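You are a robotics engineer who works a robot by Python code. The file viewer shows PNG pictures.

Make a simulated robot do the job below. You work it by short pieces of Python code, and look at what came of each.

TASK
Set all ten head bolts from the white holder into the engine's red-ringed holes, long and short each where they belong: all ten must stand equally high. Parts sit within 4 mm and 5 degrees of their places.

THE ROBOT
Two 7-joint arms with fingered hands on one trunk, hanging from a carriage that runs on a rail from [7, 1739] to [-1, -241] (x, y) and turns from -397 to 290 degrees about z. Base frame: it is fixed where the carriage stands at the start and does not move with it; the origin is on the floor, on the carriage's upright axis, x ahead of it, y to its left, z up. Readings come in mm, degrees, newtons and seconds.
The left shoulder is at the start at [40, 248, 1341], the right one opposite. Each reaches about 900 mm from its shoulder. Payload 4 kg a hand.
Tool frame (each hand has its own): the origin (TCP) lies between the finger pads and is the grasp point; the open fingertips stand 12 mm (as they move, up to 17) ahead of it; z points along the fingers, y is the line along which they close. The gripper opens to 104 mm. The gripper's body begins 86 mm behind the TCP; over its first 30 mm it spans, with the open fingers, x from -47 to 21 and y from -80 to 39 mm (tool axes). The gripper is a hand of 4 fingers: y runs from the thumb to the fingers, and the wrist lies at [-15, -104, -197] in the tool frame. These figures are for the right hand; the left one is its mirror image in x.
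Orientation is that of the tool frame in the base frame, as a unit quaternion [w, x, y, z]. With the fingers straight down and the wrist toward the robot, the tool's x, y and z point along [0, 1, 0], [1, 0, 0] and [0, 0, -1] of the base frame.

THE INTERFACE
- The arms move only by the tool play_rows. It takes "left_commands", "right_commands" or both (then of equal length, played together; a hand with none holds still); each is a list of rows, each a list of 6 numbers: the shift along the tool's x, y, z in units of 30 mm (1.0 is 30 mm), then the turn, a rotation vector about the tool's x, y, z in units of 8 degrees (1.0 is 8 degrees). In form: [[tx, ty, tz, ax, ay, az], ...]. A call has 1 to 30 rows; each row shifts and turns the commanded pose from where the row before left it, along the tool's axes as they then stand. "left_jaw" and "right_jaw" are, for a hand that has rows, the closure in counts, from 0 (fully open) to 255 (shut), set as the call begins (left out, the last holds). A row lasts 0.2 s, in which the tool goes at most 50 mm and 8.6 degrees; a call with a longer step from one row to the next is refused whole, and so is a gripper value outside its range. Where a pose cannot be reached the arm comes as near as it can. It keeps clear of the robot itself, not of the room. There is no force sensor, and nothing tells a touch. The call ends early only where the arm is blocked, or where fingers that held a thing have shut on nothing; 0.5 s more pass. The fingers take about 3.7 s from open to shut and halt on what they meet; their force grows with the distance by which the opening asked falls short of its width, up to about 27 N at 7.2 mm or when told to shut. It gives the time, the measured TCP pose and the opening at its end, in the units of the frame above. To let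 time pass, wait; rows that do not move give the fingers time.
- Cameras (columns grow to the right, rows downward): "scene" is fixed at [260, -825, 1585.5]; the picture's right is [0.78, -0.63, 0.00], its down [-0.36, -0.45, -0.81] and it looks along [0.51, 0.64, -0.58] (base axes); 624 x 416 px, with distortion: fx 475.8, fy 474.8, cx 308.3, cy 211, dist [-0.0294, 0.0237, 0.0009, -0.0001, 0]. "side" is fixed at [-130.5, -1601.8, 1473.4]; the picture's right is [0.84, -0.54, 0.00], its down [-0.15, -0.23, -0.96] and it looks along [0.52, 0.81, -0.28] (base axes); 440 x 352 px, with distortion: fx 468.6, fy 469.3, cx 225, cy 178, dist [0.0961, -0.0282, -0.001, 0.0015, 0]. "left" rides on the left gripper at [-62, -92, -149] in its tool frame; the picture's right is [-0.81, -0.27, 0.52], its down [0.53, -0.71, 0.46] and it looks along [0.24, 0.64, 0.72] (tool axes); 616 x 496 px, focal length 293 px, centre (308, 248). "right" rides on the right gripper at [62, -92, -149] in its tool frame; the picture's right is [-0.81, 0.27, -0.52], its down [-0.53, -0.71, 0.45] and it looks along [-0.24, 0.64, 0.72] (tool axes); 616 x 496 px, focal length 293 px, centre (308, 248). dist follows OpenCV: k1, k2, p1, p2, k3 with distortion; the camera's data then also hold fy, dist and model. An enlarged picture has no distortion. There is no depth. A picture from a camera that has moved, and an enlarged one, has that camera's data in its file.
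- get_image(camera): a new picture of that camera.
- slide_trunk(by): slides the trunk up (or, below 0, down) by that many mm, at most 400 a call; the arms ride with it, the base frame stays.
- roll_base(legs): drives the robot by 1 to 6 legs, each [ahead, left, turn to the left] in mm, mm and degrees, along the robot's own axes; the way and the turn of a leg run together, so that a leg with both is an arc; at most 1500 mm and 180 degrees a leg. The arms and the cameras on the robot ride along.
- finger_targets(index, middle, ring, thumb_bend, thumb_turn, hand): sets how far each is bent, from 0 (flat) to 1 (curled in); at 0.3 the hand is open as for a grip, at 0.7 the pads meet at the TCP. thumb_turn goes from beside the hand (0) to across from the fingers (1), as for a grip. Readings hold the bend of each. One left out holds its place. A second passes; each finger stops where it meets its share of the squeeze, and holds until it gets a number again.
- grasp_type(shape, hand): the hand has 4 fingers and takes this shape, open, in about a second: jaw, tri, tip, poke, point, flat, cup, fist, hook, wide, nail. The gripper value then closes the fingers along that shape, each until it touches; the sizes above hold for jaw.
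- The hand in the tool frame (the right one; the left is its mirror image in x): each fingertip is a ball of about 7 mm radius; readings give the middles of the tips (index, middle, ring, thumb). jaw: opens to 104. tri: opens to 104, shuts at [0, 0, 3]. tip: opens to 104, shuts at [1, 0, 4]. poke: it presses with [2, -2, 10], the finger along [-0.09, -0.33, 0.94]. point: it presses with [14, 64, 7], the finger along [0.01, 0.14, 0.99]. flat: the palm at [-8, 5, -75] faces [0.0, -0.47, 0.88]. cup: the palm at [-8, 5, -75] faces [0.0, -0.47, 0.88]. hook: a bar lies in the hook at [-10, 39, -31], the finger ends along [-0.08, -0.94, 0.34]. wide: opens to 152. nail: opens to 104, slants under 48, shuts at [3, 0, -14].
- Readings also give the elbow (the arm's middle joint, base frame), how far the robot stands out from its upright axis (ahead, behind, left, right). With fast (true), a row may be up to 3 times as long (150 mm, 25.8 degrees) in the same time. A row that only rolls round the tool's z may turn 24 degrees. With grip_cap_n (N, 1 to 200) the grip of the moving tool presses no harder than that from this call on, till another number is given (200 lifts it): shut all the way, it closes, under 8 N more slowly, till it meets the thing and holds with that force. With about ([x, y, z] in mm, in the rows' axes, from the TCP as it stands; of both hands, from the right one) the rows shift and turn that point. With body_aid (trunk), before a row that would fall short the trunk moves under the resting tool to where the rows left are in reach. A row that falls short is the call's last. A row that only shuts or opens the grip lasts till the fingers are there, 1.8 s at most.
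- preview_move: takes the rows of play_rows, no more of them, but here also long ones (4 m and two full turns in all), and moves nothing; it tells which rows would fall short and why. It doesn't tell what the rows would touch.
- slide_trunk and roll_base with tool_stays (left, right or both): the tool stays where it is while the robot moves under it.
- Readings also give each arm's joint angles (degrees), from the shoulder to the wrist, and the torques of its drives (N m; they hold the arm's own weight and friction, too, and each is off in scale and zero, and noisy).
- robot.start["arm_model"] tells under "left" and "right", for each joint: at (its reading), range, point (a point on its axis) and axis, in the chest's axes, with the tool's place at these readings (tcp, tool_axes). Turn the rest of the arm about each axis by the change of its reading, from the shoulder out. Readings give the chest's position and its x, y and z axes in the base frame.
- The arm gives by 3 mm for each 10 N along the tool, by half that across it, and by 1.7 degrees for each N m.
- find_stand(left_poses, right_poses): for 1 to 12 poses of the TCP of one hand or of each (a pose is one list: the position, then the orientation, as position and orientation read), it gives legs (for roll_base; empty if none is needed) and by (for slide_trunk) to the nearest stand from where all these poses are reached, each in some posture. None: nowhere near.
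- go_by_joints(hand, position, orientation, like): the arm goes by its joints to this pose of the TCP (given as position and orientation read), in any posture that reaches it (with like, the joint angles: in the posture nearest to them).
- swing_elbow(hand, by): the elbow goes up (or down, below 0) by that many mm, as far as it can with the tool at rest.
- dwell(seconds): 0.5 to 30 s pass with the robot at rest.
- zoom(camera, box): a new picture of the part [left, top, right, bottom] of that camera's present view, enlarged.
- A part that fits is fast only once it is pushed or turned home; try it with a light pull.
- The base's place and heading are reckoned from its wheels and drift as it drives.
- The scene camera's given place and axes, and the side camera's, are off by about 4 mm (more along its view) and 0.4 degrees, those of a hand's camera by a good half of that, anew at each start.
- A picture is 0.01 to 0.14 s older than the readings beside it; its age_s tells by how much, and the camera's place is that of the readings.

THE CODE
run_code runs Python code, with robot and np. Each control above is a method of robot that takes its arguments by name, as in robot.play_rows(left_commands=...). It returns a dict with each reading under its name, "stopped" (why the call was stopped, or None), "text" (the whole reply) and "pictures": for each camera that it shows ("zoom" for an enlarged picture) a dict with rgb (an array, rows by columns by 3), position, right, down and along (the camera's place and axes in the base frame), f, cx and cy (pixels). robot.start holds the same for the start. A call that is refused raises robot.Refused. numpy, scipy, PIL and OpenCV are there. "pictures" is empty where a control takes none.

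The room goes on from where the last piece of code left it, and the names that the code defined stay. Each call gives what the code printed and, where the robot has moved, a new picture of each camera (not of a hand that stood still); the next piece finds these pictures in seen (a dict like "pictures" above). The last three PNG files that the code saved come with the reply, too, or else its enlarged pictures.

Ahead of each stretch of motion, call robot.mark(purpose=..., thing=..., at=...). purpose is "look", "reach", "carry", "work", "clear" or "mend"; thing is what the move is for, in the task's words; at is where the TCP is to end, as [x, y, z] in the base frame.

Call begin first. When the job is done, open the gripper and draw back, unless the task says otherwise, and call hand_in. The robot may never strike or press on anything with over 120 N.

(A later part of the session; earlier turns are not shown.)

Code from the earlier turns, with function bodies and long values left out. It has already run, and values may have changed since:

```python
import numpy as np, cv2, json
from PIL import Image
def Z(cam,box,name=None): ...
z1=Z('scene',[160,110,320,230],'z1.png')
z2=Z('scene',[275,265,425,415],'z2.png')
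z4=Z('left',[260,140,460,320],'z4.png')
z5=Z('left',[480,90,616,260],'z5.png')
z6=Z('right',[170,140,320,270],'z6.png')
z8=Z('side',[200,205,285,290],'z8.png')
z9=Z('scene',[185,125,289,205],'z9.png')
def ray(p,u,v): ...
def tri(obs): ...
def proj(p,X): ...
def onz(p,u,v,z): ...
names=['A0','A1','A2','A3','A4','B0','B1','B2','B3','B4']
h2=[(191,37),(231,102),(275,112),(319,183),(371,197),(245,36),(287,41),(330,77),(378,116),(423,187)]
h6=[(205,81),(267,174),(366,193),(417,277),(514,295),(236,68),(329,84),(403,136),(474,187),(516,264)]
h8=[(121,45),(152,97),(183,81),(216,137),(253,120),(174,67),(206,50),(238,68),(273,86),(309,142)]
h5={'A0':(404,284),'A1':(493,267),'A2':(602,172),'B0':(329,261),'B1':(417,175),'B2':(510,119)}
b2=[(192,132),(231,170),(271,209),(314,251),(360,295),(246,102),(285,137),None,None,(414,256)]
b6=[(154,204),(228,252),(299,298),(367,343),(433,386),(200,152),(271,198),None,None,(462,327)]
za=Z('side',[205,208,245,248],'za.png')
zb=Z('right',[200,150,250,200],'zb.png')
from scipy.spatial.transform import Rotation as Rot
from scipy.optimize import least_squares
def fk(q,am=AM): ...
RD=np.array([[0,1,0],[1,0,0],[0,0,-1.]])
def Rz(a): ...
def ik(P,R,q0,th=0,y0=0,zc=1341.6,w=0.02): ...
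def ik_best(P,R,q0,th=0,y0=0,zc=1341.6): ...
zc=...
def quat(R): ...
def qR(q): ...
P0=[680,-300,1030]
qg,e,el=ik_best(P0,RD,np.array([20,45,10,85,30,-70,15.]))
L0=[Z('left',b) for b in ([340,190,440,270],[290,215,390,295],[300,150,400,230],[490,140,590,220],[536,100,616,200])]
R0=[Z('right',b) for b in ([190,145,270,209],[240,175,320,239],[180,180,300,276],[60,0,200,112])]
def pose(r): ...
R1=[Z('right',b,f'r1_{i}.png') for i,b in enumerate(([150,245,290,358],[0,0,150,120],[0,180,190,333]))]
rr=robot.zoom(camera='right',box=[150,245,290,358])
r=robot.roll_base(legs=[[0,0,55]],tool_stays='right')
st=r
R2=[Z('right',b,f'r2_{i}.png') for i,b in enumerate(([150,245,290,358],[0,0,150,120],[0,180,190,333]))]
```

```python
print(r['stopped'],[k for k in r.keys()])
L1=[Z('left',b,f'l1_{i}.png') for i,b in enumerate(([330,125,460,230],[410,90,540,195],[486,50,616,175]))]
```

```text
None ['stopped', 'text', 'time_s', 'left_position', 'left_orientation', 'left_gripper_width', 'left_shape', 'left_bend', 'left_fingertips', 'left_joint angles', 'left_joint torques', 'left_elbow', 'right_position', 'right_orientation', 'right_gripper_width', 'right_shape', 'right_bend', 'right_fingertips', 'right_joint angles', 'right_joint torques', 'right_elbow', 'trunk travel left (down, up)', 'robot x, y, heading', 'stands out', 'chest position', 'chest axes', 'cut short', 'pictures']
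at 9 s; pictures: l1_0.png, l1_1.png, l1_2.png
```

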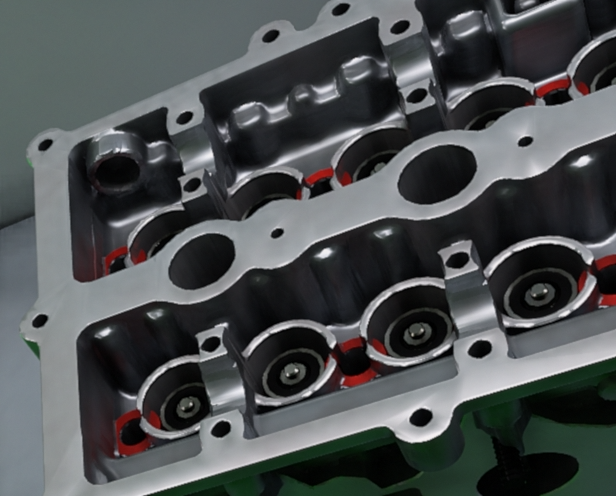

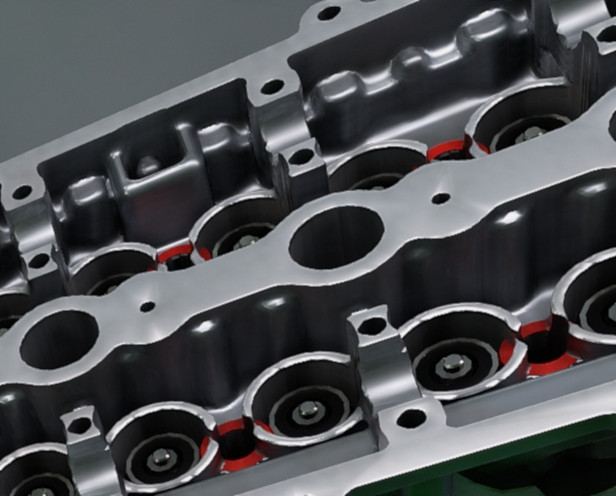

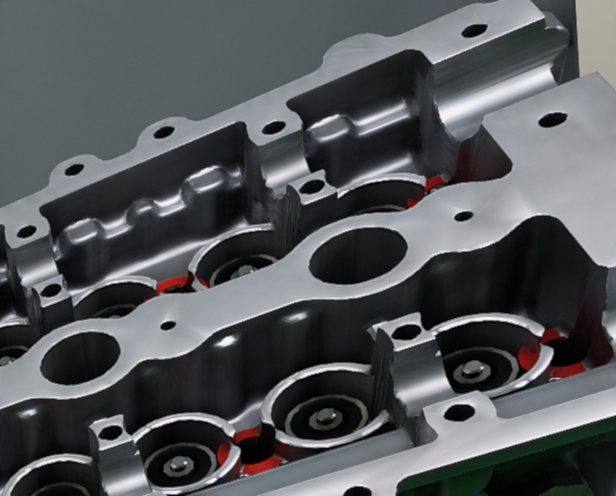

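```python
from scipy import ndimage as ndi
def ortho(p,x0,x1,y0,y1,z,s):
    # picture: columns = -y, rows = -x
    xs=np.arange(x1,x0,-s);ys=np.arange(y1,y0,-s)
    X,Y=np.meshgrid(xs,ys,indexing='ij')
    uv=proj(p,np.stack([X.ravel(),Y.ravel(),np.full(X.size,z)],1)).astype(np.float32)
    return cv2.remap(np.asarray(p['rgb']).astype(np.uint8),uv[:,0].reshape(X.shape),uv[:,1].reshape(X.shape),cv2.INTER_CUBIC)
def samp(im,uv): return ndi.map_coordinates(im,[uv[...,1],uv[...,0]],order=1,mode='nearest')
def gray(p):
    if '_g' not in p: p['_g']=cv2.GaussianBlur(np.asarray(p['rgb']).astype(np.float32).mean(2),(0,0),0.6)
    return p['_g']
ANG=np.linspace(0,2*np.pi,36,endpoint=False);CS=np.stack([np.cos(ANG),np.sin(ANG),0*ANG],1)
def find_hole(p,X,rad,search=3.,g=None):
    g=gray(p) if g is None else g
    H,W=g.shape;X=np.array(X,float)
    if (X-p['position'])@p['along']<20: return None
    uv=proj(p,X+CS*(rad+1))
    if uv.min()<1 or uv[:,0].max()>W-2 or uv[:,1].max()>H-2: return None
    d=np.arange(-search,search+.01,.4);D=np.array([[a,b,0] for a in d for b in d])
    def ring(r): return samp(g,proj(p,(X+D[:,None]+CS[None]*r).reshape(-1,3))).reshape(len(D),-1)
    o,i=ring(rad+.7),ring(rad-.7)
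    sc=((o-i)/(o+i+30));sc=np.sort(sc,1)[:,:27].mean(1)
    k=sc.argmax();c=X+D[k]
    for it in range(2):
        rs=np.arange(rad-1.2,rad+1.21,.05)
        pr=samp(g,proj(p,(c+CS[:,None]*rs[None,:,None]).reshape(-1,3))).reshape(36,-1)
        gr=np.maximum(np.gradient(pr,axis=1),0)**2
        re=(gr*rs).sum(1)/(gr.sum(1)+1e-9)
        s=least_squares(lambda v:CS[:,:2]@v[:2]+v[2]-re,[0,0,rad],loss='soft_l1',f_scale=.1)
        c=c+[s.x[0],s.x[1],0]
    return dict(uv=proj(p,c)[0],X=c,score=float(sc[k]),r=s.x[2],rms=float(np.median(np.abs(s.fun))))
pk=dict(E1=(398,269),E2=(464,243),E3=(330,296),E4=(527,217),S0=(385,220),S1=(324,175),S2=(268,134),S3=(217,96),C0=(407,236),C1=(345,191),C2=(288,150),C3=(234,110),N0=(295,255),N1=(236,208),N2=(181,165),N3=(133,126),T0=(341,238),T1=(279,192),T2=(224,150),T3=(175,111),U0=(429,203),U1=(367,160),U2=(311,120),U3=(260,84),F0=(471,187),F1=(408,145),F2=(351,107),F3=(298,70),K0=(81,101),K1=(281,41),K2=(180,68),M0=(248,245),M1=(191,200),M2=(146,162))
LM={k:onz(z1,*v,993.3) for k,v in pk.items()}
RAD={k:(12 if k[0]=='S' else 2 if k[0]=='C' else 3) for k in pk}
for k in LM:
    h=find_hole(z1,LM[k],RAD[k]);LM[k]=h['X'];print(k,h['X'],round(h['score'],2),round(h['r'],2),round(h['rms'],2))
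    for j,p in enumerate(L1):
        h=find_hole(p,LM[k],RAD[k],10)
        if h: print('    L1',j,h['X']-LM[k],round(h['score'],2),round(h['r'],2),round(h['rms'],2))
Image.fromarray(ortho(z1,670,900,-90,340,993.3,.4)).save('o1.png')
```

```text
E1 [759.4 -42.5 993.3] 0.47 3.14 0.06
E2 [813.8 -43.  993.3] 0.42 3.13 0.08
    L1 2 [ 2.3 10.2  0. ] 0.04 2.87 0.19
E3 [706.  -42.1 993.3] 0.5 3.16 0.07
E4 [868.4 -43.2 993.3] 0.44 3.16 0.05
    L1 2 [ 3.2 10.   0. ] 0.02 3.08 0.41
S0 [788.3  15.8 993.3] 0.37 12.27 0.12
    L1 2 [-12.2  -4.    0. ] -0.0 12.14 0.05
S1 [789.1  96.3 993.3] 0.34 12.29 0.1
    L1 1 [-12.   -4.6   0. ] 0.01 12.15 0.05
    L1 2 [-11.9  -4.6   0. ] 0.02 12.09 0.07
S2 [790.  177.  993.3] 0.29 12.23 0.11
    L1 0 [-11.9  -5.4   0. ] 0.01 12.13 0.05
S3 [790.8 257.5 993.3] 0.26 12.22 0.14
    L1 0 [6.4 6.7 0. ] 0.06 11.93 0.52
C0 [788.  -11.6 993.3] 0.4 2.09 0.08
    L1 2 [ 4.  -7.7  0. ] 0.22 1.93 0.29
C1 [788.9  69.  993.3] 0.36 2.17 0.09
    L1 1 [2.  4.9 0. ] 0.36 2.32 0.2
    L1 2 [2.2 5.1 0. ] 0.36 2.42 0.18
C2 [789.7 149.6 993.3] 0.29 2.07 0.08
    L1 0 [2.5 6.2 0. ] 0.38 2.42 0.25
    L1 1 [2.5 6.2 0. ] 0.36 2.38 0.16
C3 [790.5 230.1 993.3] 0.26 2.15 0.08
    L1 0 [ 4.4 -3.3  0. ] 0.22 1.78 0.33
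N0 [713.6  16.3 993.3] 0.44 3.26 0.06
    L1 2 [ 7.2 -9.4  0. ] 0.2 2.92 0.25
N1 [714.5  96.8 993.3] 0.42 3.24 0.09
    L1 1 [-7.9  5.4  0. ] 0.19 2.91 0.38
N2 [715.4 177.5 993.3] 0.35 3.18 0.09
    L1 0 [-11.1  -5.    0. ] 0.23 3.21 0.05
N3 [716.1 257.9 993.3] 0.3 3.14 0.1
    L1 0 [-10.9  -5.6   0. ] 0.39 3.16 0.06
T0 [750.   16.  993.3] 0.4 3.13 0.17
    L1 2 [-10.4 -10.5   0. ] 0.13 2.97 0.26
T1 [750.9  96.6 993.3] 0.37 3.1 0.16
    L1 1 [-2.4 -6.6  0. ] 0.06 2.87 0.26
    L1 2 [-1.9 -6.2  0. ] 0.07 3.11 0.32
T2 [751.5 177.1 993.3] 0.26 3.15 0.12
    L1 0 [-11.4  -5.    0. ] 0.12 3.24 0.08
    L1 1 [-11.4  -5.    0. ] 0.13 3.25 0.07
T3 [752.5 257.9 993.3] 0.27 3.18 0.15
    L1 0 [-9.8  1.3  0. ] 0.25 3.43 0.36
U0 [826.6  15.6 993.3] 0.36 3.17 0.15
    L1 1 [-4.2 -8.7  0. ] 0.16 2.96 0.32
    L1 2 [-3.4 -9.   0. ] 0.2 3.07 0.24
U1 [827.5  96.  993.3] 0.27 3.16 0.16
    L1 1 [-1.4  8.7  0. ] 0.07 2.85 0.31
    L1 2 [-1.1  9.2  0. ] 0.07 3.21 0.21
U2 [828.  176.7 993.3] 0.28 3.03 0.22
    L1 0 [-0.9  2.1  0. ] 0.11 3.04 0.33
    L1 1 [-1.   2.2  0. ] 0.13 3.15 0.31
U3 [829.  257.6 993.3] 0.14 3.18 0.18
    L1 0 [-1.7 -1.3  0. ] 0.13 3.26 0.42
F0 [862.9  15.2 993.3] 0.36 3.21 0.09
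    L1 2 [-4.7  4.4  0. ] 0.2 2.81 0.19
F1 [863.8  95.9 993.3] 0.32 3.2 0.09
    L1 1 [-4.9  3.8  0. ] 0.21 3.02 0.12
F2 [864.5 176.4 993.3] 0.29 3.19 0.05
    L1 0 [-4.8  3.3  0. ] 0.18 3.16 0.24
F3 [865.4 257.1 993.3] 0.26 3.24 0.11
    L1 0 [-4.6  2.4  0. ] 0.18 3.11 0.14
K0 [702.6 318.5 993.3] 0.24 3.12 0.1
K1 [884.3 315.4 993.3] 0.22 3.05 0.12
    L1 0 [-11.8  -7.4   0. ] 0.01 2.95 0.18
K2 [791.6 321.  993.3] 0.27 3.07 0.07
    L1 0 [-11.8  -6.9   0. ] 0.05 3.01 0.07
M0 [695.8  46.6 993.3] 0.41 3.16 0.07
    L1 2 [-11.1  -3.7   0. ] 0.17 3.15 0.07
M1 [696.7 127.1 993.3] 0.37 3.1 0.1
    L1 1 [10.3 -1.9  0. ] 0.17 2.86 0.41
M2 [697.6 197.8 993.3] 0.33 3.04 0.13
    L1 0 [-11.1  -5.1   0. ] 0.31 3.18 0.07
at 9 s; pictures: o1.png
```

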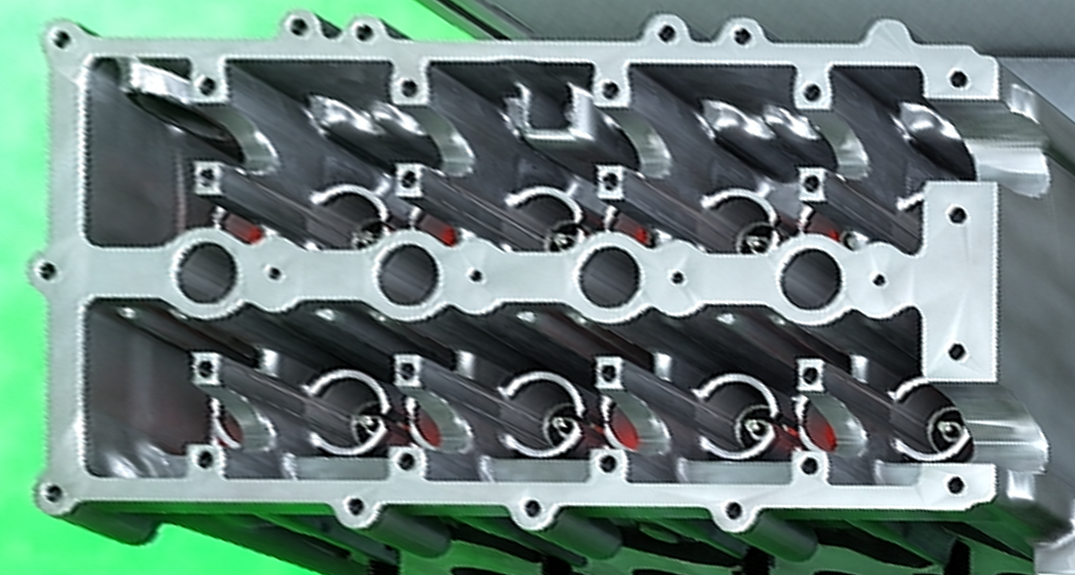

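```python
def eng_obs(p,rng=16,thr=.15):
    g=gray(p);H,W=g.shape
    d=np.arange(-rng,rng+.01,1.);D=np.array([[a,b,0] for a in d for b in d]);tot=np.zeros(len(D))
    for k,X in LM.items():
        if (X-p['position'])@p['along']<20: continue
        u=proj(p,X)[0]
        if not(-30<u[0]<W+30 and -30<u[1]<H+30): continue
        ring=lambda r:samp(g,proj(p,(X+D[:,None]+CS[None,::2]*r).reshape(-1,3))).reshape(len(D),-1)
        o,i=ring(RAD[k]+1.1),ring(RAD[k]-1);tot+=np.maximum(0,np.sort((o-i)/(o+i+30),1)[:,:14].mean(1))
    off=D[tot.argmax()];out={}
    for k,X in LM.items():
        h=find_hole(p,X+off,RAD[k]+.15,2.4)
        if h and h['score']>thr and h['rms']<.16 and abs(h['r']-RAD[k]-.15)<.25: out[k]=h['uv']
    return out,off
VIEWS={};OBS=[]
def add_view(name,cam,stand,p): VIEWS[name]=dict(cam=cam,stand=stand,pos=np.array(p['position'],float),R=Rot.from_matrix(np.stack([p['right'],p['down'],p['along']],1)).as_matrix())
def add_obs(name,p,k,uv,s=.6): OBS.append((name,k,(uv[0]-p['cx'])/p['f'],(uv[1]-p['cy'])/p['f'],s/p['f']))
def add_eng(name,ps,rng=16):
    for p in ps:
        o,off=eng_obs(p,rng);print(name,off,len(o),end=' | ')
        for k,uv in o.items(): add_obs(name,p,k,uv)
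for n,c,s,p in (('sc','scene',0,z1),('sd','side',0,z8),('L0','left',0,z4),('R0','right',0,z6),('R1','right',0,R1[0]),('R2','right',1,R2[0]),('L1','left',1,L1[0])): add_view(n,c,s,p)
add_eng('sc',[z1,z9]);add_eng('L0',[z4]+L0[:3]);add_eng('L1',L1);add_eng('R0',[R0[3]]);add_eng('R1',[R1[1]]);add_eng('R2',[R2[1]])
def add_many(name,p,d,s=1.):
    for k,uv in d.items():
        if uv: add_obs(name,p,k,uv,s)
add_many('sc',z2,dict(zip(names,h2)));add_many('R0',z6,dict(zip(names,h6)));add_many('sd',z8,dict(zip(names,h8)));add_many('L0',z5,h5)
add_many('sc',z2,dict(zip(['h'+n for n in names],b2)));add_many('R0',z6,dict(zip(['h'+n for n in names],b6)))
add_many('L0',z5,dict(hA0=(393,390),hA1=(477,345),hA2=(563,298),hB0=(329,334),hB2=(485,246),hB3=(568,200)))
add_many('R1',R1[0],dict(A0=(167,201),A1=(308,334),A2=(515,392),B0=(249,86),B1=(438,129),B2=(586,217),hA0=(89,328),hA1=(236,404),hA2=(376,476),hB1=(321,255),hB2=(447,325),hB3=(565,391)))
add_many('R2',R2[0],dict(A0=(176,204),A1=(315,338),A2=(523,397),B0=(258,89),B1=(446,133),B2=(594,222),hA0=(96,331),hA1=(242,408),hB1=(327,258),hB2=(452,330),hB3=(571,396)))
add_many('R0',zb,dict(A0=(246,108),B0=(324,75),B1=(568,116),A1=(406,354),hA0=(107,431),hB0=(226,294)))
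add_many('R0',R0[1],dict(A2=(159,118),B3=(376,107),A3=(260,288),B4=(461,265),A4=(457,326),hA2=(20,333),hA3=(157,423),hB4=(350,394)))
add_many('sc',zc,dict(A0=(158,64),B0=(321,63),B1=(447,76),B2=(580,186),A1=(279,263),A2=(411,289),hA0=(160,357)))
add_many('sd',za,dict(A0=(163,67),B0=(276,115),B1=(343,78),B2=(413,115),A1=(228,179),A2=(296,143),A3=(367,262),hA0=(164,314)))
PT={k:v.copy() for k,v in LM.items()}
for i,n in enumerate(names):
    PT[n]=tri([(z2,*h2[i]),(z6,*h6[i])])[0];PT['h'+n]=np.r_[PT[n][:2],755]
from scipy.sparse import lil_matrix
def BA(ref=0,sp=.4,sr=.12):
    global SOL
    vn=list(VIEWS);cams=['scene','side','left','right'];stands=sorted({v['stand'] for v in VIEWS.values()})
    ks=sorted({o[1] for o in OBS});ki={k:i for i,k in enumerate(ks)};vi={k:i for i,k in enumerate(vn)}
    oi=np.array([vi[o[0]] for o in OBS]);ok=np.array([ki[o[1]] for o in OBS]);ouv=np.array([o[2:4] for o in OBS]);os_=np.array([o[4] for o in OBS])
    top=np.array([k in LM for k in ks]);hol=np.array([k[0]=='h' for k in ks]);red=np.array([k[0]=='H' for k in ks])
    n1=24;n2=n1+6*len(vn);n3=n2+3*len(stands);n4=n3+3*len(ks)
    def unpack(x):
        C=x[:n1].reshape(4,6);V=x[n1:n2].reshape(-1,6);B=x[n2:n3].reshape(-1,3);X=x[n3:n4].reshape(-1,3)
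        Ps=[];Rs=[]
        dd=np.array([C[cams.index(VIEWS[n]['cam'])]+V[i] for i,n in enumerate(vn)]);RR=Rot.from_rotvec(np.radians(dd[:,3:])).as_matrix()
        RB=[Rz(b[2]) for b in B]
        for i,n in enumerate(vn):
            v=VIEWS[n];j=stands.index(v['stand']);b=B[j]
            Ps.append(RB[j]@(v['pos']+v['R']@dd[i,:3])+[b[0],b[1],0]);Rs.append(RB[j]@v['R']@RR[i])
        return C,V,B,X,np.array(Ps),np.array(Rs)
    sC=np.array([[4,4,8,.4,.4,.4]]*2+[[2.3,2.3,4,.23,.23,.23]]*2)
    def f(x):
        C,V,B,X,Ps,Rs=unpack(x)
        c=np.einsum('ni,nij->nj',X[ok]-Ps[oi],Rs[oi])
        e=((c[:,:2]/c[:,2:]-ouv)/os_[:,None]).ravel();e=np.sign(e)*np.sqrt(8*(np.sqrt(1+e*e/4)-1))
        return np.r_[e,(C/sC).ravel(),(V/[sp,sp,sp,sr,sr,sr]).ravel(),B[stands.index(ref)]*1000,(np.diff(B,axis=0)/[1,1,.4]).ravel(),(X[top,2]-x[n4])/.05,(X[hol,2]-x[n4+1])/.05,(X[red,2]-x[n4+2])/.05,(x[n4+2]-950)/100]
    x0=np.r_[np.zeros(n3),np.array([PT[k] for k in ks]).ravel(),995,758,950]
    s=least_squares(f,x0,method='lm');C,V,B,X,Ps,Rs=unpack(s.x)
    for k in ks:
        PT[k]=X[ki[k]].copy()
        if k in LM: LM[k]=PT[k].copy()
    sd=np.sqrt(np.diag(np.linalg.inv(s.jac.T@s.jac)))
    SOL=dict(C=dict(zip(cams,C)),V=dict(zip(vn,V)),B=B,P=dict(zip(vn,Ps)),R=dict(zip(vn,Rs)),z=s.x[n4:],sdC=sd[:24].reshape(4,6),res=s.fun[:2*len(OBS)].reshape(-1,2))
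    with np.printoptions(precision=2):
        print('\nrms',np.sqrt(np.mean(s.fun[:2*len(OBS)]**2)),'z',s.x[n4:],sd[n4:]);print(C,'\nsd right',sd[18:24]);print(B)
        for n in vn[2:]: print(n,SOL['V'][n])
BA()
for n in names: print(n,PT[n],PT['h'+n])
print(PT['S0'],PT['S3'])
```

```text
sc [0. 0. 0.] 31 | sc [0. 0. 0.] 29 | L0 [-11.  -4.   0.] 15 | L0 [-11.  -3.   0.] 8 | L0 [-11.  -4.   0.] 10 | L0 [-11.  -4.   0.] 10 | L1 [-12.  -6.   0.] 15 | L1 [-12.  -5.   0.] 11 | L1 [-12.  -4.   0.] 13 | R0 [-8. -3.  0.] 7 | R1 [-13.  -5.   0.] 2 | R2 [-10.  -2.   0.] 2 | Traceback (most recent call last):
  File "code14", line 35, in <module>
    add_many('sc',zc,dict(A0=(158,64),B0=(321,63),B1=(447,76),B2=(580,186),A1=(279,263),A2=(411,289),hA0=(160,357)))
    ~~~~~~~~^^^^^^^^^^^^^^^^^^^^^^^^^^^^^^^^^^^^^^^^^^^^^^^^^^^^^^^^^^^^^^^^^^^^^^^^^^^^^^^^^^^^^^^^^^^^^^^^^^^^^^^^
  File "code14", line 27, in add_many
    if uv: add_obs(name,p,k,uv,s)
           ~~~~~~~^^^^^^^^^^^^^^^
  File "code14", line 18, in add_obs
    def add_obs(name,p,k,uv,s=.6): OBS.append((name,k,(uv[0]-p['cx'])/p['f'],(uv[1]-p['cy'])/p['f'],s/p['f']))
                                                             ~^^^^^^
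TypeError: 'int' object is not subscriptable
at 9 s; pictures: none, as the robot has not moved
```

```python
zc=Z('scene',[295,270,355,320])
add_many('sc',zc,dict(A0=(158,64),B0=(321,63),B1=(447,76),B2=(580,186),A1=(279,263),A2=(411,289),hA0=(160,357)))
add_many('sd',za,dict(A0=(163,67),B0=(276,115),B1=(343,78),B2=(413,115),A1=(228,179),A2=(296,143),A3=(367,262),hA0=(164,314)))
PT={k:v.copy() for k,v in LM.items()}
for i,n in enumerate(names):
    PT[n]=tri([(z2,*h2[i]),(z6,*h6[i])])[0];PT['h'+n]=np.r_[PT[n][:2],755]
def BA(ref=0,sp=.4,sr=.12):
    global SOL
    vn=list(VIEWS);cams=['scene','side','left','right'];stands=sorted({v['stand'] for v in VIEWS.values()})
    ks=sorted({o[1] for o in OBS});ki={k:i for i,k in enumerate(ks)};vi={k:i for i,k in enumerate(vn)}
    oi=np.array([vi[o[0]] for o in OBS]);ok=np.array([ki[o[1]] for o in OBS]);ouv=np.array([o[2:4] for o in OBS]);os_=np.array([o[4] for o in OBS])
    top=np.array([k in LM for k in ks]);hol=np.array([k[0]=='h' for k in ks]);red=np.array([k[0]=='H' for k in ks])
    n1=24;n2=n1+6*len(vn);n3=n2+3*len(stands);n4=n3+3*len(ks)
    def unpack(x):
        C=x[:n1].reshape(4,6);V=x[n1:n2].reshape(-1,6);B=x[n2:n3].reshape(-1,3);X=x[n3:n4].reshape(-1,3)
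        Ps=[];Rs=[]
        dd=np.array([C[cams.index(VIEWS[n]['cam'])]+V[i] for i,n in enumerate(vn)]);RR=Rot.from_rotvec(np.radians(dd[:,3:])).as_matrix()
        RB=[Rz(b[2]) for b in B]
        for i,n in enumerate(vn):
            v=VIEWS[n];j=stands.index(v['stand']);b=B[j]
            Ps.append(RB[j]@(v['pos']+v['R']@dd[i,:3])+[b[0],b[1],0]);Rs.append(RB[j]@v['R']@RR[i])
        return C,V,B,X,np.array(Ps),np.array(Rs)
    sC=np.array([[4,4,8,.4,.4,.4]]*2+[[2.3,2.3,4,.23,.23,.23]]*2)
    def f(x):
        C,V,B,X,Ps,Rs=unpack(x)
        c=np.einsum('ni,nij->nj',X[ok]-Ps[oi],Rs[oi])
        e=((c[:,:2]/c[:,2:]-ouv)/os_[:,None]).ravel();e=np.sign(e)*np.sqrt(8*(np.sqrt(1+e*e/4)-1))
        return np.r_[e,(C/sC).ravel(),(V/[sp,sp,sp,sr,sr,sr]).ravel(),B[stands.index(ref)]*1000,(np.diff(B,axis=0)/[1,1,.4]).ravel(),(X[top,2]-x[n4])/.05,(X[hol,2]-x[n4+1])/.05,(X[red,2]-x[n4+2])/.05,(x[n4+2]-950)/100]
    x0=np.r_[np.zeros(n3),np.array([PT[k] for k in ks]).ravel(),995,758,950]
    s=least_squares(f,x0,method='lm');C,V,B,X,Ps,Rs=unpack(s.x)
    for k in ks:
        PT[k]=X[ki[k]].copy()
        if k in LM: LM[k]=PT[k].copy()
    sd=np.sqrt(np.diag(np.linalg.inv(s.jac.T@s.jac)))
    SOL=dict(C=dict(zip(cams,C)),V=dict(zip(vn,V)),B=B,P=dict(zip(vn,Ps)),R=dict(zip(vn,Rs)),z=s.x[n4:],sdC=sd[:24].reshape(4,6),res=s.fun[:2*len(OBS)].reshape(-1,2))
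    with np.printoptions(precision=2):
        print('\nrms',np.sqrt(np.mean(s.fun[:2*len(OBS)]**2)),'z',s.x[n4:],sd[n4:]);print(C,'\nsd right',sd[18:24]);print(B)
        for n in vn[2:]: print(n,SOL['V'][n])
import time;t0=time.time()
BA();print(time.time()-t0)
for n in names: print(n,PT[n],PT['h'+n])
print(PT['S0'],PT['S3'])
```

```text
rms 0.498326501133581 z [993.88 763.   950.  ] [  2.09   2.25 100.  ]
[[-3.41  0.32  4.08 -0.14 -0.16 -0.05]
 [-1.18  2.82  4.53  0.2  -0.05 -0.01]
 [ 0.85 -0.78  2.   -0.04 -0.18 -0.27]
 [ 0.65 -0.78 -4.73 -0.21  0.15 -0.05]] 
sd right [1.58 1.48 2.12 0.11 0.11 0.11]
[[ 0.   -0.   -0.  ]
 [ 0.25 -0.63 -0.03]]
L0 [-0.01 -0.03  0.09  0.01 -0.05 -0.01]
R0 [-0.01  0.11 -0.1  -0.02 -0.07 -0.05]
R1 [ 0.3  -0.4  -0.47  0.    0.01  0.1 ]
R2 [-0.27  0.26  0.53 -0.04  0.1  -0.07]
L1 [ 0.03  0.   -0.07 -0.02  0.01 -0.06]
0.8177859783172607
A0 [ 719.2 -235.5  873.2] [ 719.3 -236.2  763. ]
A1 [ 719.3 -285.2  840.2] [ 719.  -286.2  763. ]
A2 [ 719.1 -335.   872.3] [ 719.  -336.3  763. ]
A3 [ 718.4 -384.9  839.6] [ 718.3 -386.1  763. ]
A4 [ 718.6 -434.7  871.3] [ 717.6 -436.1  763. ]
B0 [ 774.8 -236.4  841. ] [ 775.6 -236.9  763. ]
B1 [ 774.9 -285.6  872.7] [ 775.5 -286.9  763. ]
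B2 [ 774.9 -335.5  872.6] [ 775.  -336.9  763. ]
B3 [ 774.7 -385.2  871.6] [ 774.8 -386.8  763. ]
B4 [ 774.2 -435.2  839.6] [ 774.  -436.7  763. ]
[778.7  13.1 993.9] [780.1 251.9 993.9]
at 9 s; pictures: 040_zoom.png
```

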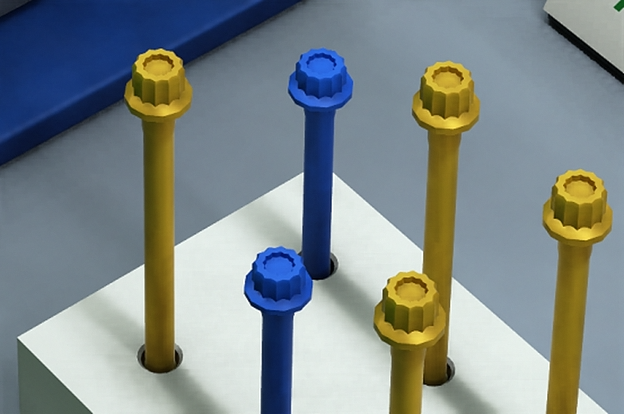

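```python
from scipy.spatial.transform import Slerp
def smooth_path(pts,rad):
    pts=[np.array(p,float) for p in pts];out=[pts[0]]
    for i in range(1,len(pts)-1):
        a,b,c=pts[i-1],pts[i],pts[i+1];r_=rad[i-1] if isinstance(rad,(list,tuple)) else rad
        la,lc=np.linalg.norm(a-b),np.linalg.norm(c-b)
        ra=min(r_,la*(.5 if i>1 else .95));rc=min(r_,lc*(.5 if i<len(pts)-2 else .95))
        p0=b+(a-b)/max(la,1e-9)*ra;p2=b+(c-b)/max(lc,1e-9)*rc
        out+=[(1-t)**2*p0+2*t*(1-t)*b+t*t*p2 for t in np.linspace(0,1,12)]
    out.append(pts[-1]);out=np.array(out)
    return out,np.r_[0,np.cumsum(np.linalg.norm(np.diff(out,axis=0),axis=1))]
def plan(P,R,pts,Rg,v=40,rad=40,nmin=1,v0=None,v1=None,s0=0,s1=0,acc=14,rs=(0,0)):
    path,s=smooth_path([P]+list(pts),rad);L=max(s[-1],1e-3)
    g=np.linspace(0,L,400);gm=(g[1:]+g[:-1])/2
    v0=v0 or v;v1=v1 or v
    vv=np.minimum.reduce([np.full(399,float(v)),np.sqrt(2*acc*gm+4),np.sqrt(2*acc*(L-gm)+4),np.sqrt(v0**2+2*acc*np.maximum(0,gm-s0)),np.sqrt(v1**2+2*acc*np.maximum(0,L-gm-s1))])
    T=np.r_[0,np.cumsum(np.diff(g)/vv)]
    rv=Rot.from_matrix(R.T@Rg).as_rotvec()
    n=max(nmin,int(np.ceil(T[-1])))
    while True:
        ss=np.interp(np.linspace(0,T[-1],n+1),T,g)
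        Ps=np.stack([np.interp(ss,s,path[:,k]) for k in range(3)],1)
        fr=np.clip((ss-rs[0])/(L-rs[0]-rs[1]),0,1)
        if np.degrees(np.linalg.norm(rv))*np.diff(fr).max()<7.5: break
        n+=1
    Rs=[R@Rot.from_rotvec(rv*f_).as_matrix() for f_ in fr]
    return [[float(x) for x in np.r_[Rs[i].T@(Ps[i+1]-Ps[i])/30,np.degrees(rv)*(fr[i+1]-fr[i])/8]] for i in range(n)]
CMD=list(pose(st));LOG=[]
def show(r):
    P,R=pose(r)
    print('t',r['time_s'],'stopped',r['stopped'],'P',P,'err',P-CMD[0],np.degrees(Rot.from_matrix(R@CMD[1].T).as_rotvec()),'w',r['right_gripper_width'],'tips',[r['right_fingertips'][i] for i in (0,1,3)],'\n  q',r['right_joint angles'],'tq',r['right_joint torques'],'el',r['right_elbow'],'chest',r['chest position'][2])
    ex=[k for k in r if k not in robot.start]
    if ex: print({k:r[k] for k in ex})
def go(pts,Rg=None,jaw=None,cap=None,hold=0,check=True,**kw):
    global st
    Rg=CMD[1] if Rg is None else Rg
    rows=plan(CMD[0],CMD[1],pts,Rg,**kw)+[[0.]*6]*hold
    assert len(rows)<=30,len(rows)
    a=dict(right_commands=rows)
    if jaw is not None:a['right_jaw']=jaw
    if cap is not None:a['grip_cap_n']=cap
    st=robot.play_rows(**a);CMD[0]=np.array(pts[-1],float);CMD[1]=Rg;LOG.append((CMD[0].copy(),Rg.copy(),{k:v for k,v in st.items() if k!='pictures'}))
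    print(len(rows),'rows',end=' ');show(st);return st
def pv(pts,Rg=None,**kw):
    rows=plan(CMD[0],CMD[1],pts,CMD[1] if Rg is None else Rg,**kw)
    r_=robot.preview_move(right_commands=rows);print(len(rows),r_['text']);return r_
tg=PT['A0']+[0,0,32]
pv([tg+[0,0,50],tg],RD,nmin=12)
robot.mark(purpose='reach',thing='long head bolt in the white holder',at=[719,-235,875])
go([tg+[0,0,50],tg],RD,jaw=170,nmin=12)
R3=[Z('right',[200,210,360,338],'a.png')];s_=Z('scene',[275,235,345,295],'b.png');d_=Z('side',[195,185,245,230],'c.png')
```

```text
12 every row is in reach
right fingertips at the last pose, as now bent (base frame): [[778.0, -227.0, 901.0], [779.0, -245.0, 900.0], [713.0, -260.0, 959.0], [660.0, -235.0, 902.0]]
12 rows t 11.7 stopped None P [ 720.4 -234.2  904.7] err [ 1.2  1.3 -0.5] [ 0.1  0.1 -0.2] w 34.9 tips [[8.0, 24.7, 4.1], [-9.1, 24.8, 4.0], [0.1, -25.2, 3.7]] 
  q [20.4, 47.6, -23.7, 82.2, 29.9, -56.0, 36.5] tq [16.57, 9.29, 6.15, 4.79, -0.46, 0.6, -0.1] el [299.0, -401.5, 1135.4] chest 1341.7
{"right joints allow a turn about the tool's z of": [110.0, -90.0]}
at 12 s; pictures: scene, right, side, a.png, b.png, c.png
```

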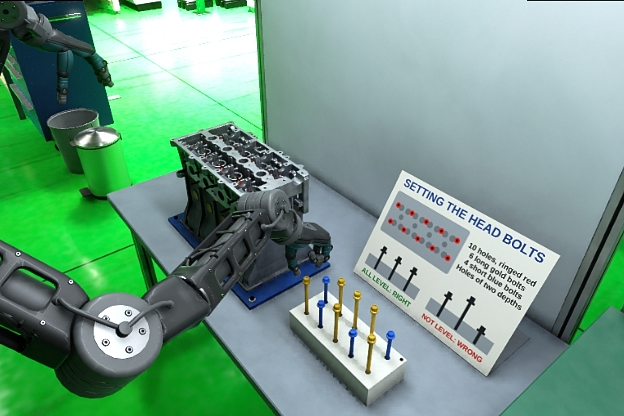

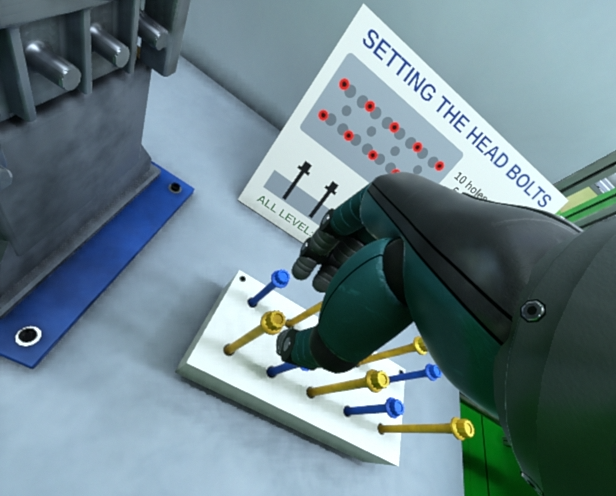

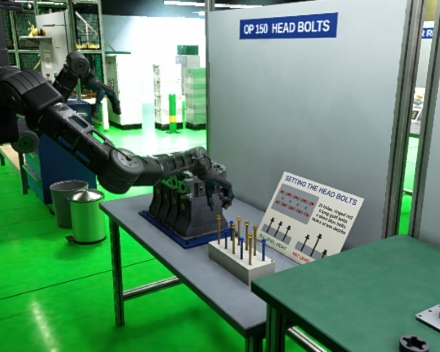

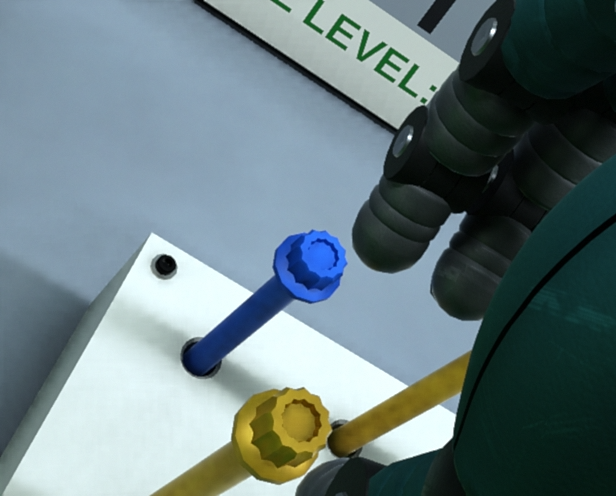

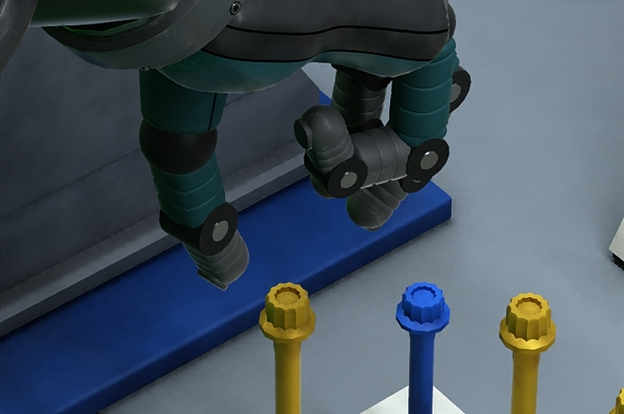

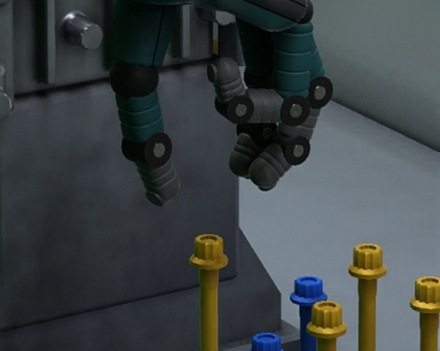

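```python
def corr(p,cam,view=None):
    q_=dict(p);R=Rot.from_matrix(np.stack([p['right'],p['down'],p['along']],1)).as_matrix()
    if cam=='scene':view='sc'
    if cam=='side':view='sd'
    if view: P,R=SOL['P'][view],SOL['R'][view]
    else:
        c=SOL['C'][cam];b=SOL['B'][-1]
        P=Rz(b[2])@(p['position']+R@c[:3])+[b[0],b[1],0];R=Rz(b[2])@R@Rot.from_rotvec(np.radians(c[3:])).as_matrix()
    q_.update(position=P,right=R[:,0],down=R[:,1],along=R[:,2]);return q_
def draw(p,name,pts=(),balls=(),lines=(),k=1.5):
    im=cv2.resize(np.asarray(p['rgb']).astype(np.uint8),None,fx=k,fy=k,interpolation=cv2.INTER_CUBIC)
    T=lambda u:tuple(int(round(((x+.5)*k-.5)*16)) for x in np.clip(u,-5000,5000))
    for X in pts: cv2.circle(im,T(proj(p,X)[0]),32,(255,0,255),-1,cv2.LINE_AA,4)
    for X,r_ in balls:
        d=X-p['position'];d/=np.linalg.norm(d);a=np.cross(d,[0,0,1.]);a/=np.linalg.norm(a);b=np.cross(d,a)
        for u in proj(p,X+r_*(CS[:,:1]*a+CS[:,1:2]*b)): cv2.circle(im,T(u),14,(255,255,0),-1,cv2.LINE_AA,4)
    for L in lines:
        U=proj(p,L)
        for u,v in zip(U[:-1],U[1:]): cv2.line(im,T(u),T(v),(0,255,255),1,cv2.LINE_AA,4)
    if name: Image.fromarray(im).save(name)
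    return im
R3.append(Z('right',[210,260,480,470]))
P,R=pose(st);b=SOL['B'][-1];tips=[Rz(b[2])@(P+R@np.array(t))+[b[0],b[1],0] for t in st['right_fingertips']]
allp=[PT[n] for n in names]+[PT['h'+n] for n in names]
i1=draw(corr(R3[0],'right'),'a.png',allp,[(t,7) for t in tips]);i2=draw(corr(s_,'scene'),None,allp,[(t,7) for t in tips],k=1);i3=draw(corr(d_,'side'),None,allp,[(t,7) for t in tips],k=414/351)
Image.fromarray(np.hstack([i2,i3[:414]])).save('b.png');draw(corr(R3[1],'right'),'c.png',allp,k=2);
```

```text
at 12 s; pictures: a.png, b.png, c.png
```

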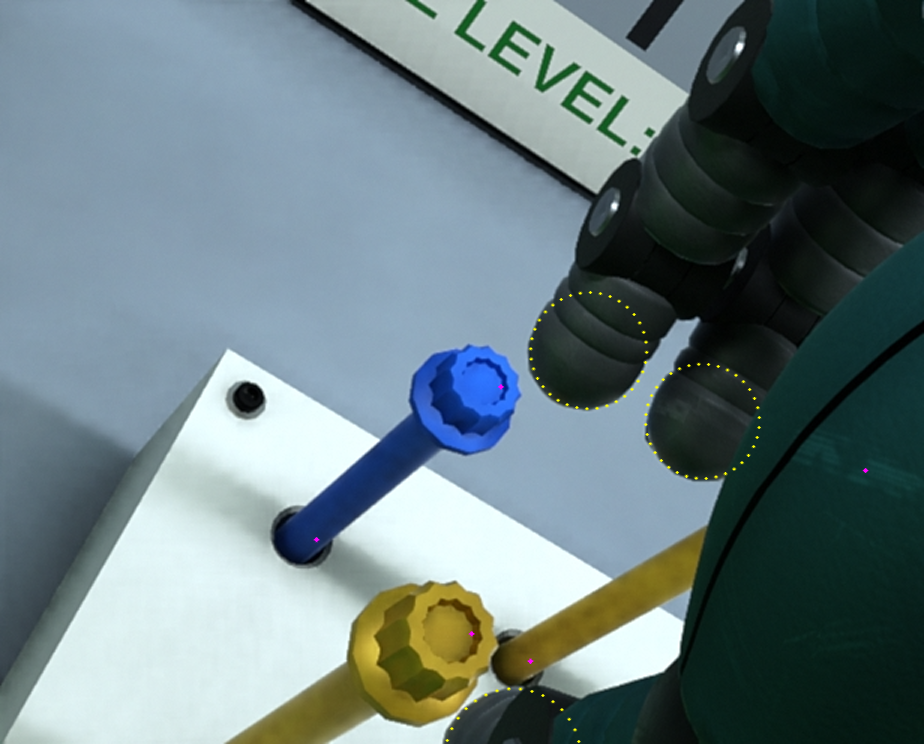

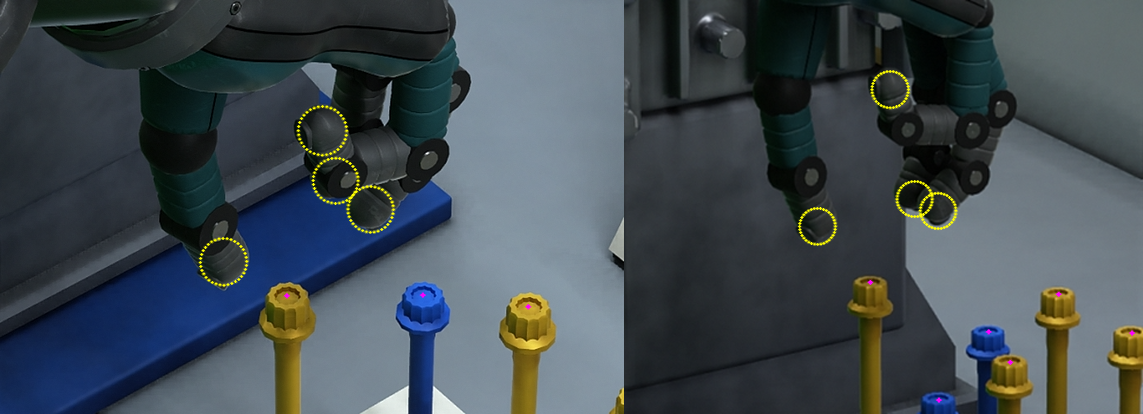

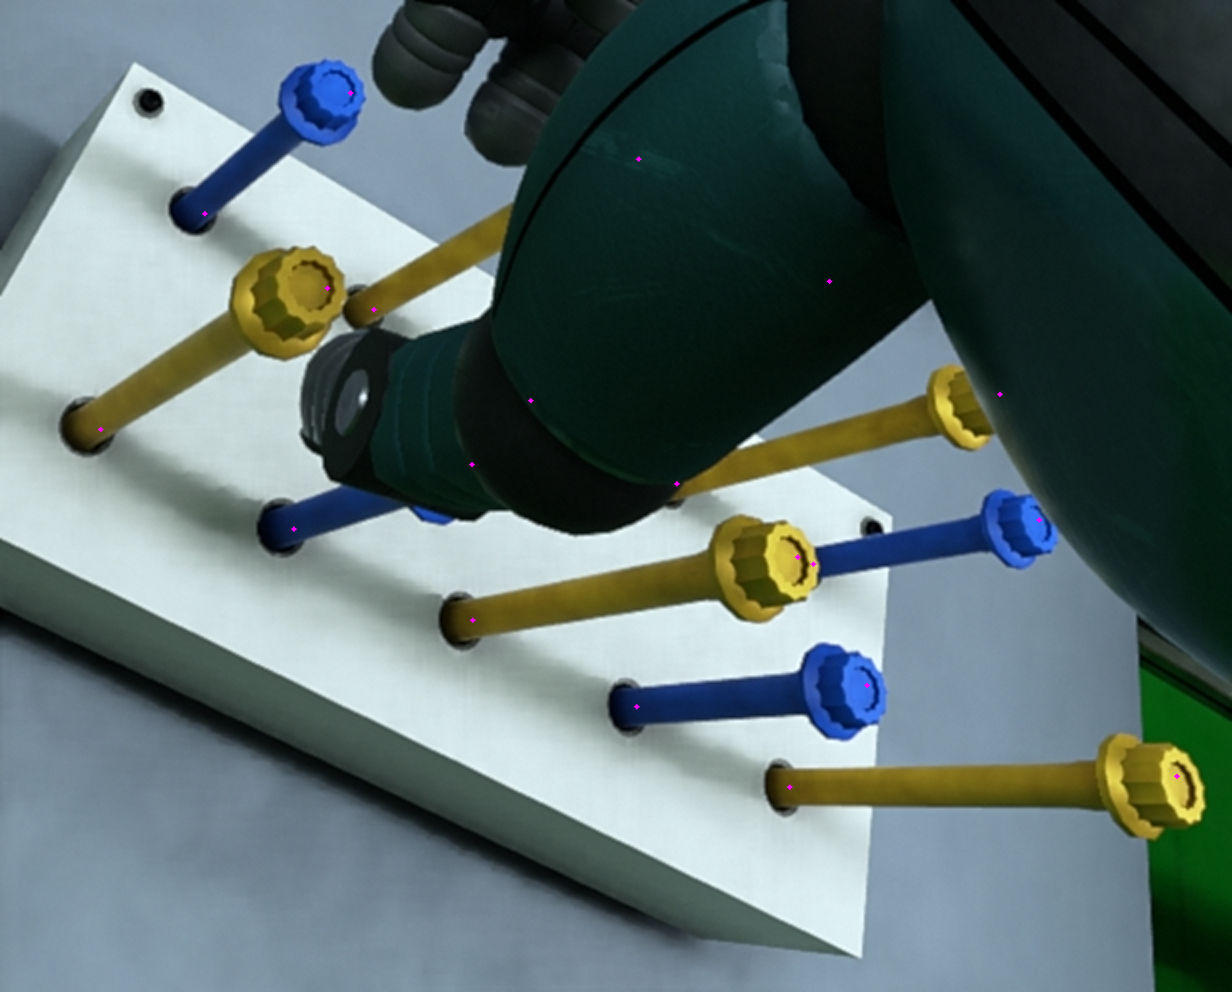

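```python
sc_=lambda d,k:{a:((b[0]+.5)/k-.5,(b[1]+.5)/k-.5) for a,b in d.items()}
add_view('R3','right',1,R3[0])
add_many('R3',R3[1],sc_(dict(A0=(312,286),B0=(337,90),A2=(787,561),A3=(861,690),A4=(1179,785),B4=(1033,524),hA0=(87,426),hB0=(193,211),hA1=(282,528),hA2=(460,620),hA3=(627,707),hA4=(781,787)),2),.7)
add_many('R3',R3[0],sc_(dict(A0=(450,630),B0=(483,383),hB0=(301,536)),1.5),.8)
BA(sp=.8,sr=.2)
for n in names: print(n,PT[n],PT['h'+n])
np.set_printoptions(precision=2)
CT=[]
for nm,p,s in (('R0',R0[0],robot.start),('R2',R2[0],r),('R3',R3[0],st)):
    P,R=pose(s);Rc=VIEWS[nm]['R'];CT.append((R.T@(p['position']-P),R.T@Rc));print(CT[-1][0],np.degrees(Rot.from_matrix(CT[-1][1]@CT[0][1].T).as_rotvec()))
cT=np.mean([c[0] for c in CT],0);RT=Rot.from_matrix([c[1] for c in CT]).mean().as_matrix()
def tool_from_cam(Pc,Rc,nominal=False):
    c=np.zeros(6) if nominal else SOL['C']['right']
    R=Rc@(RT@Rot.from_rotvec(np.radians(c[3:])).as_matrix()).T
    return Pc-R@(cT+RT@c[:3]),R
rv=lambda R,R0=RD:np.degrees(Rot.from_matrix(R@R0.T).as_rotvec())
for nm in ('R0','R1','R2','R3'):
    a=tool_from_cam(SOL['P'][nm],SOL['R'][nm]);b=tool_from_cam(VIEWS[nm]['pos'],VIEWS[nm]['R'],True);print(nm,a[0],rv(a[1]),'nominal',b[0],rv(b[1]))
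```

```text
rms 0.5187130283172082 z [993.04 761.53 950.  ] [  2.18   2.46 100.  ]
[[-2.92  0.94  4.8  -0.09 -0.14 -0.06]
 [-1.95  1.05  7.15  0.1  -0.   -0.03]
 [ 0.67 -0.78  2.73 -0.06 -0.21 -0.24]
 [ 1.14 -0.81 -2.83 -0.11  0.02 -0.08]] 
sd right [1.64 1.56 2.2  0.12 0.12 0.12]
[[ 0.   -0.   -0.  ]
 [ 0.44 -0.59 -0.07]]
L0 [ 0.22 -0.16  0.3   0.   -0.1  -0.05]
R0 [ 0.27  0.19 -0.47 -0.05 -0.07 -0.05]
R1 [ 0.   -0.73 -0.87 -0.04 -0.02  0.12]
R2 [-1.05  0.32  0.09  0.02  0.07 -0.05]
L1 [-0.14  0.07 -0.19 -0.05 -0.05 -0.13]
R3 [ 0.92  0.12  1.14 -0.01  0.03 -0.09]
A0 [ 720.4 -234.9  872. ] [ 720.7 -235.3  761.5]
A1 [ 720.5 -284.6  839. ] [ 720.4 -285.4  761.5]
A2 [ 720.1 -334.5  871.3] [ 720.3 -335.5  761.5]
A3 [ 719.2 -384.5  838.9] [ 719.8 -385.4  761.5]
A4 [ 718.9 -434.3  871.4] [ 719.4 -435.4  761.5]
B0 [ 776.  -235.6  839.7] [ 777.  -235.9  761.5]
B1 [ 776.1 -285.   871.6] [ 776.9 -286.   761.5]
B2 [ 776.1 -334.8  871.4] [ 776.4 -336.1  761.5]
B3 [ 775.7 -384.6  870.6] [ 776.3 -385.9  761.5]
B4 [ 775.  -434.6  838.8] [ 775.5 -436.   761.5]
[  61.97  -92.11 -149.24] [0. 0. 0.]
[  62.8   -90.24 -148.72] [-0.06 -0.14 -0.07]
[  61.75  -91.99 -148.88] [-0.18  0.03 -0.21]
R0 [ 361.06 -393.1  1160.77] [0.12 0.09 0.11] nominal [ 361.62 -392.96 1160.53] [ 0.12 -0.    0.07]
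R1 [ 680.55 -300.76 1030.68] [ 0.16 -0.28 -0.06] nominal [ 680.73 -301.4  1029.82] [ 0.08 -0.29  0.04]
R2 [ 680.86 -298.63 1030.16] [ 0.06 -0.27  0.4 ] nominal [ 681.13 -297.67 1030.76] [ 0.14 -0.22  0.46]
R3 [ 721.29 -236.99  904.37] [ 0.07 -0.   -0.07] nominal [ 720.25 -234.26  904.72] [ 0.15 -0.02 -0.04]
at 12 s; pictures: none, as the robot has not moved
```

```python
np.set_printoptions(precision=1)
d=np.array([-2.3,2.8,-32.4])
go([CMD[0]+d],v=15)
R4=[Z('right',[230,250,350,346]),Z('right',[150,250,520,496])];s_=Z('scene',[280,245,340,295]);d_=Z('side',[198,195,238,230])
Image.fromarray(R4[0]['rgb']).save('a.png')
i2=draw(corr(s_,'scene'),None,k=1);i3=draw(corr(d_,'side'),None,k=414/351)
Image.fromarray(np.hstack([i2,i3[:414]])).save('b.png');draw(corr(R4[1],'right'),'c.png',[PT[n] for n in names]+[PT['h'+n] for n in names],k=2);
```

```text
3 rows t 12.8 stopped None P [ 717.7 -232.2  870.8] err [ 0.8  0.5 -2. ] [ 0.1  0.1 -0.2] w 34.9 tips [[8.0, 24.7, 4.1], [-9.1, 24.8, 4.0], [0.1, -25.2, 3.7]] 
  q [19.6, 45.2, -24.7, 78.5, 27.6, -52.2, 36.7] tq [15.57, 8.73, 6.03, 4.59, -0.38, 0.82, -0.2] el [298.4, -392.8, 1124.8] chest 1341.7
{"right joints allow a turn about the tool's z of": [100.0, -90.0]}
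at 13 s; pictures: scene, right, side, a.png, b.png, c.png
```

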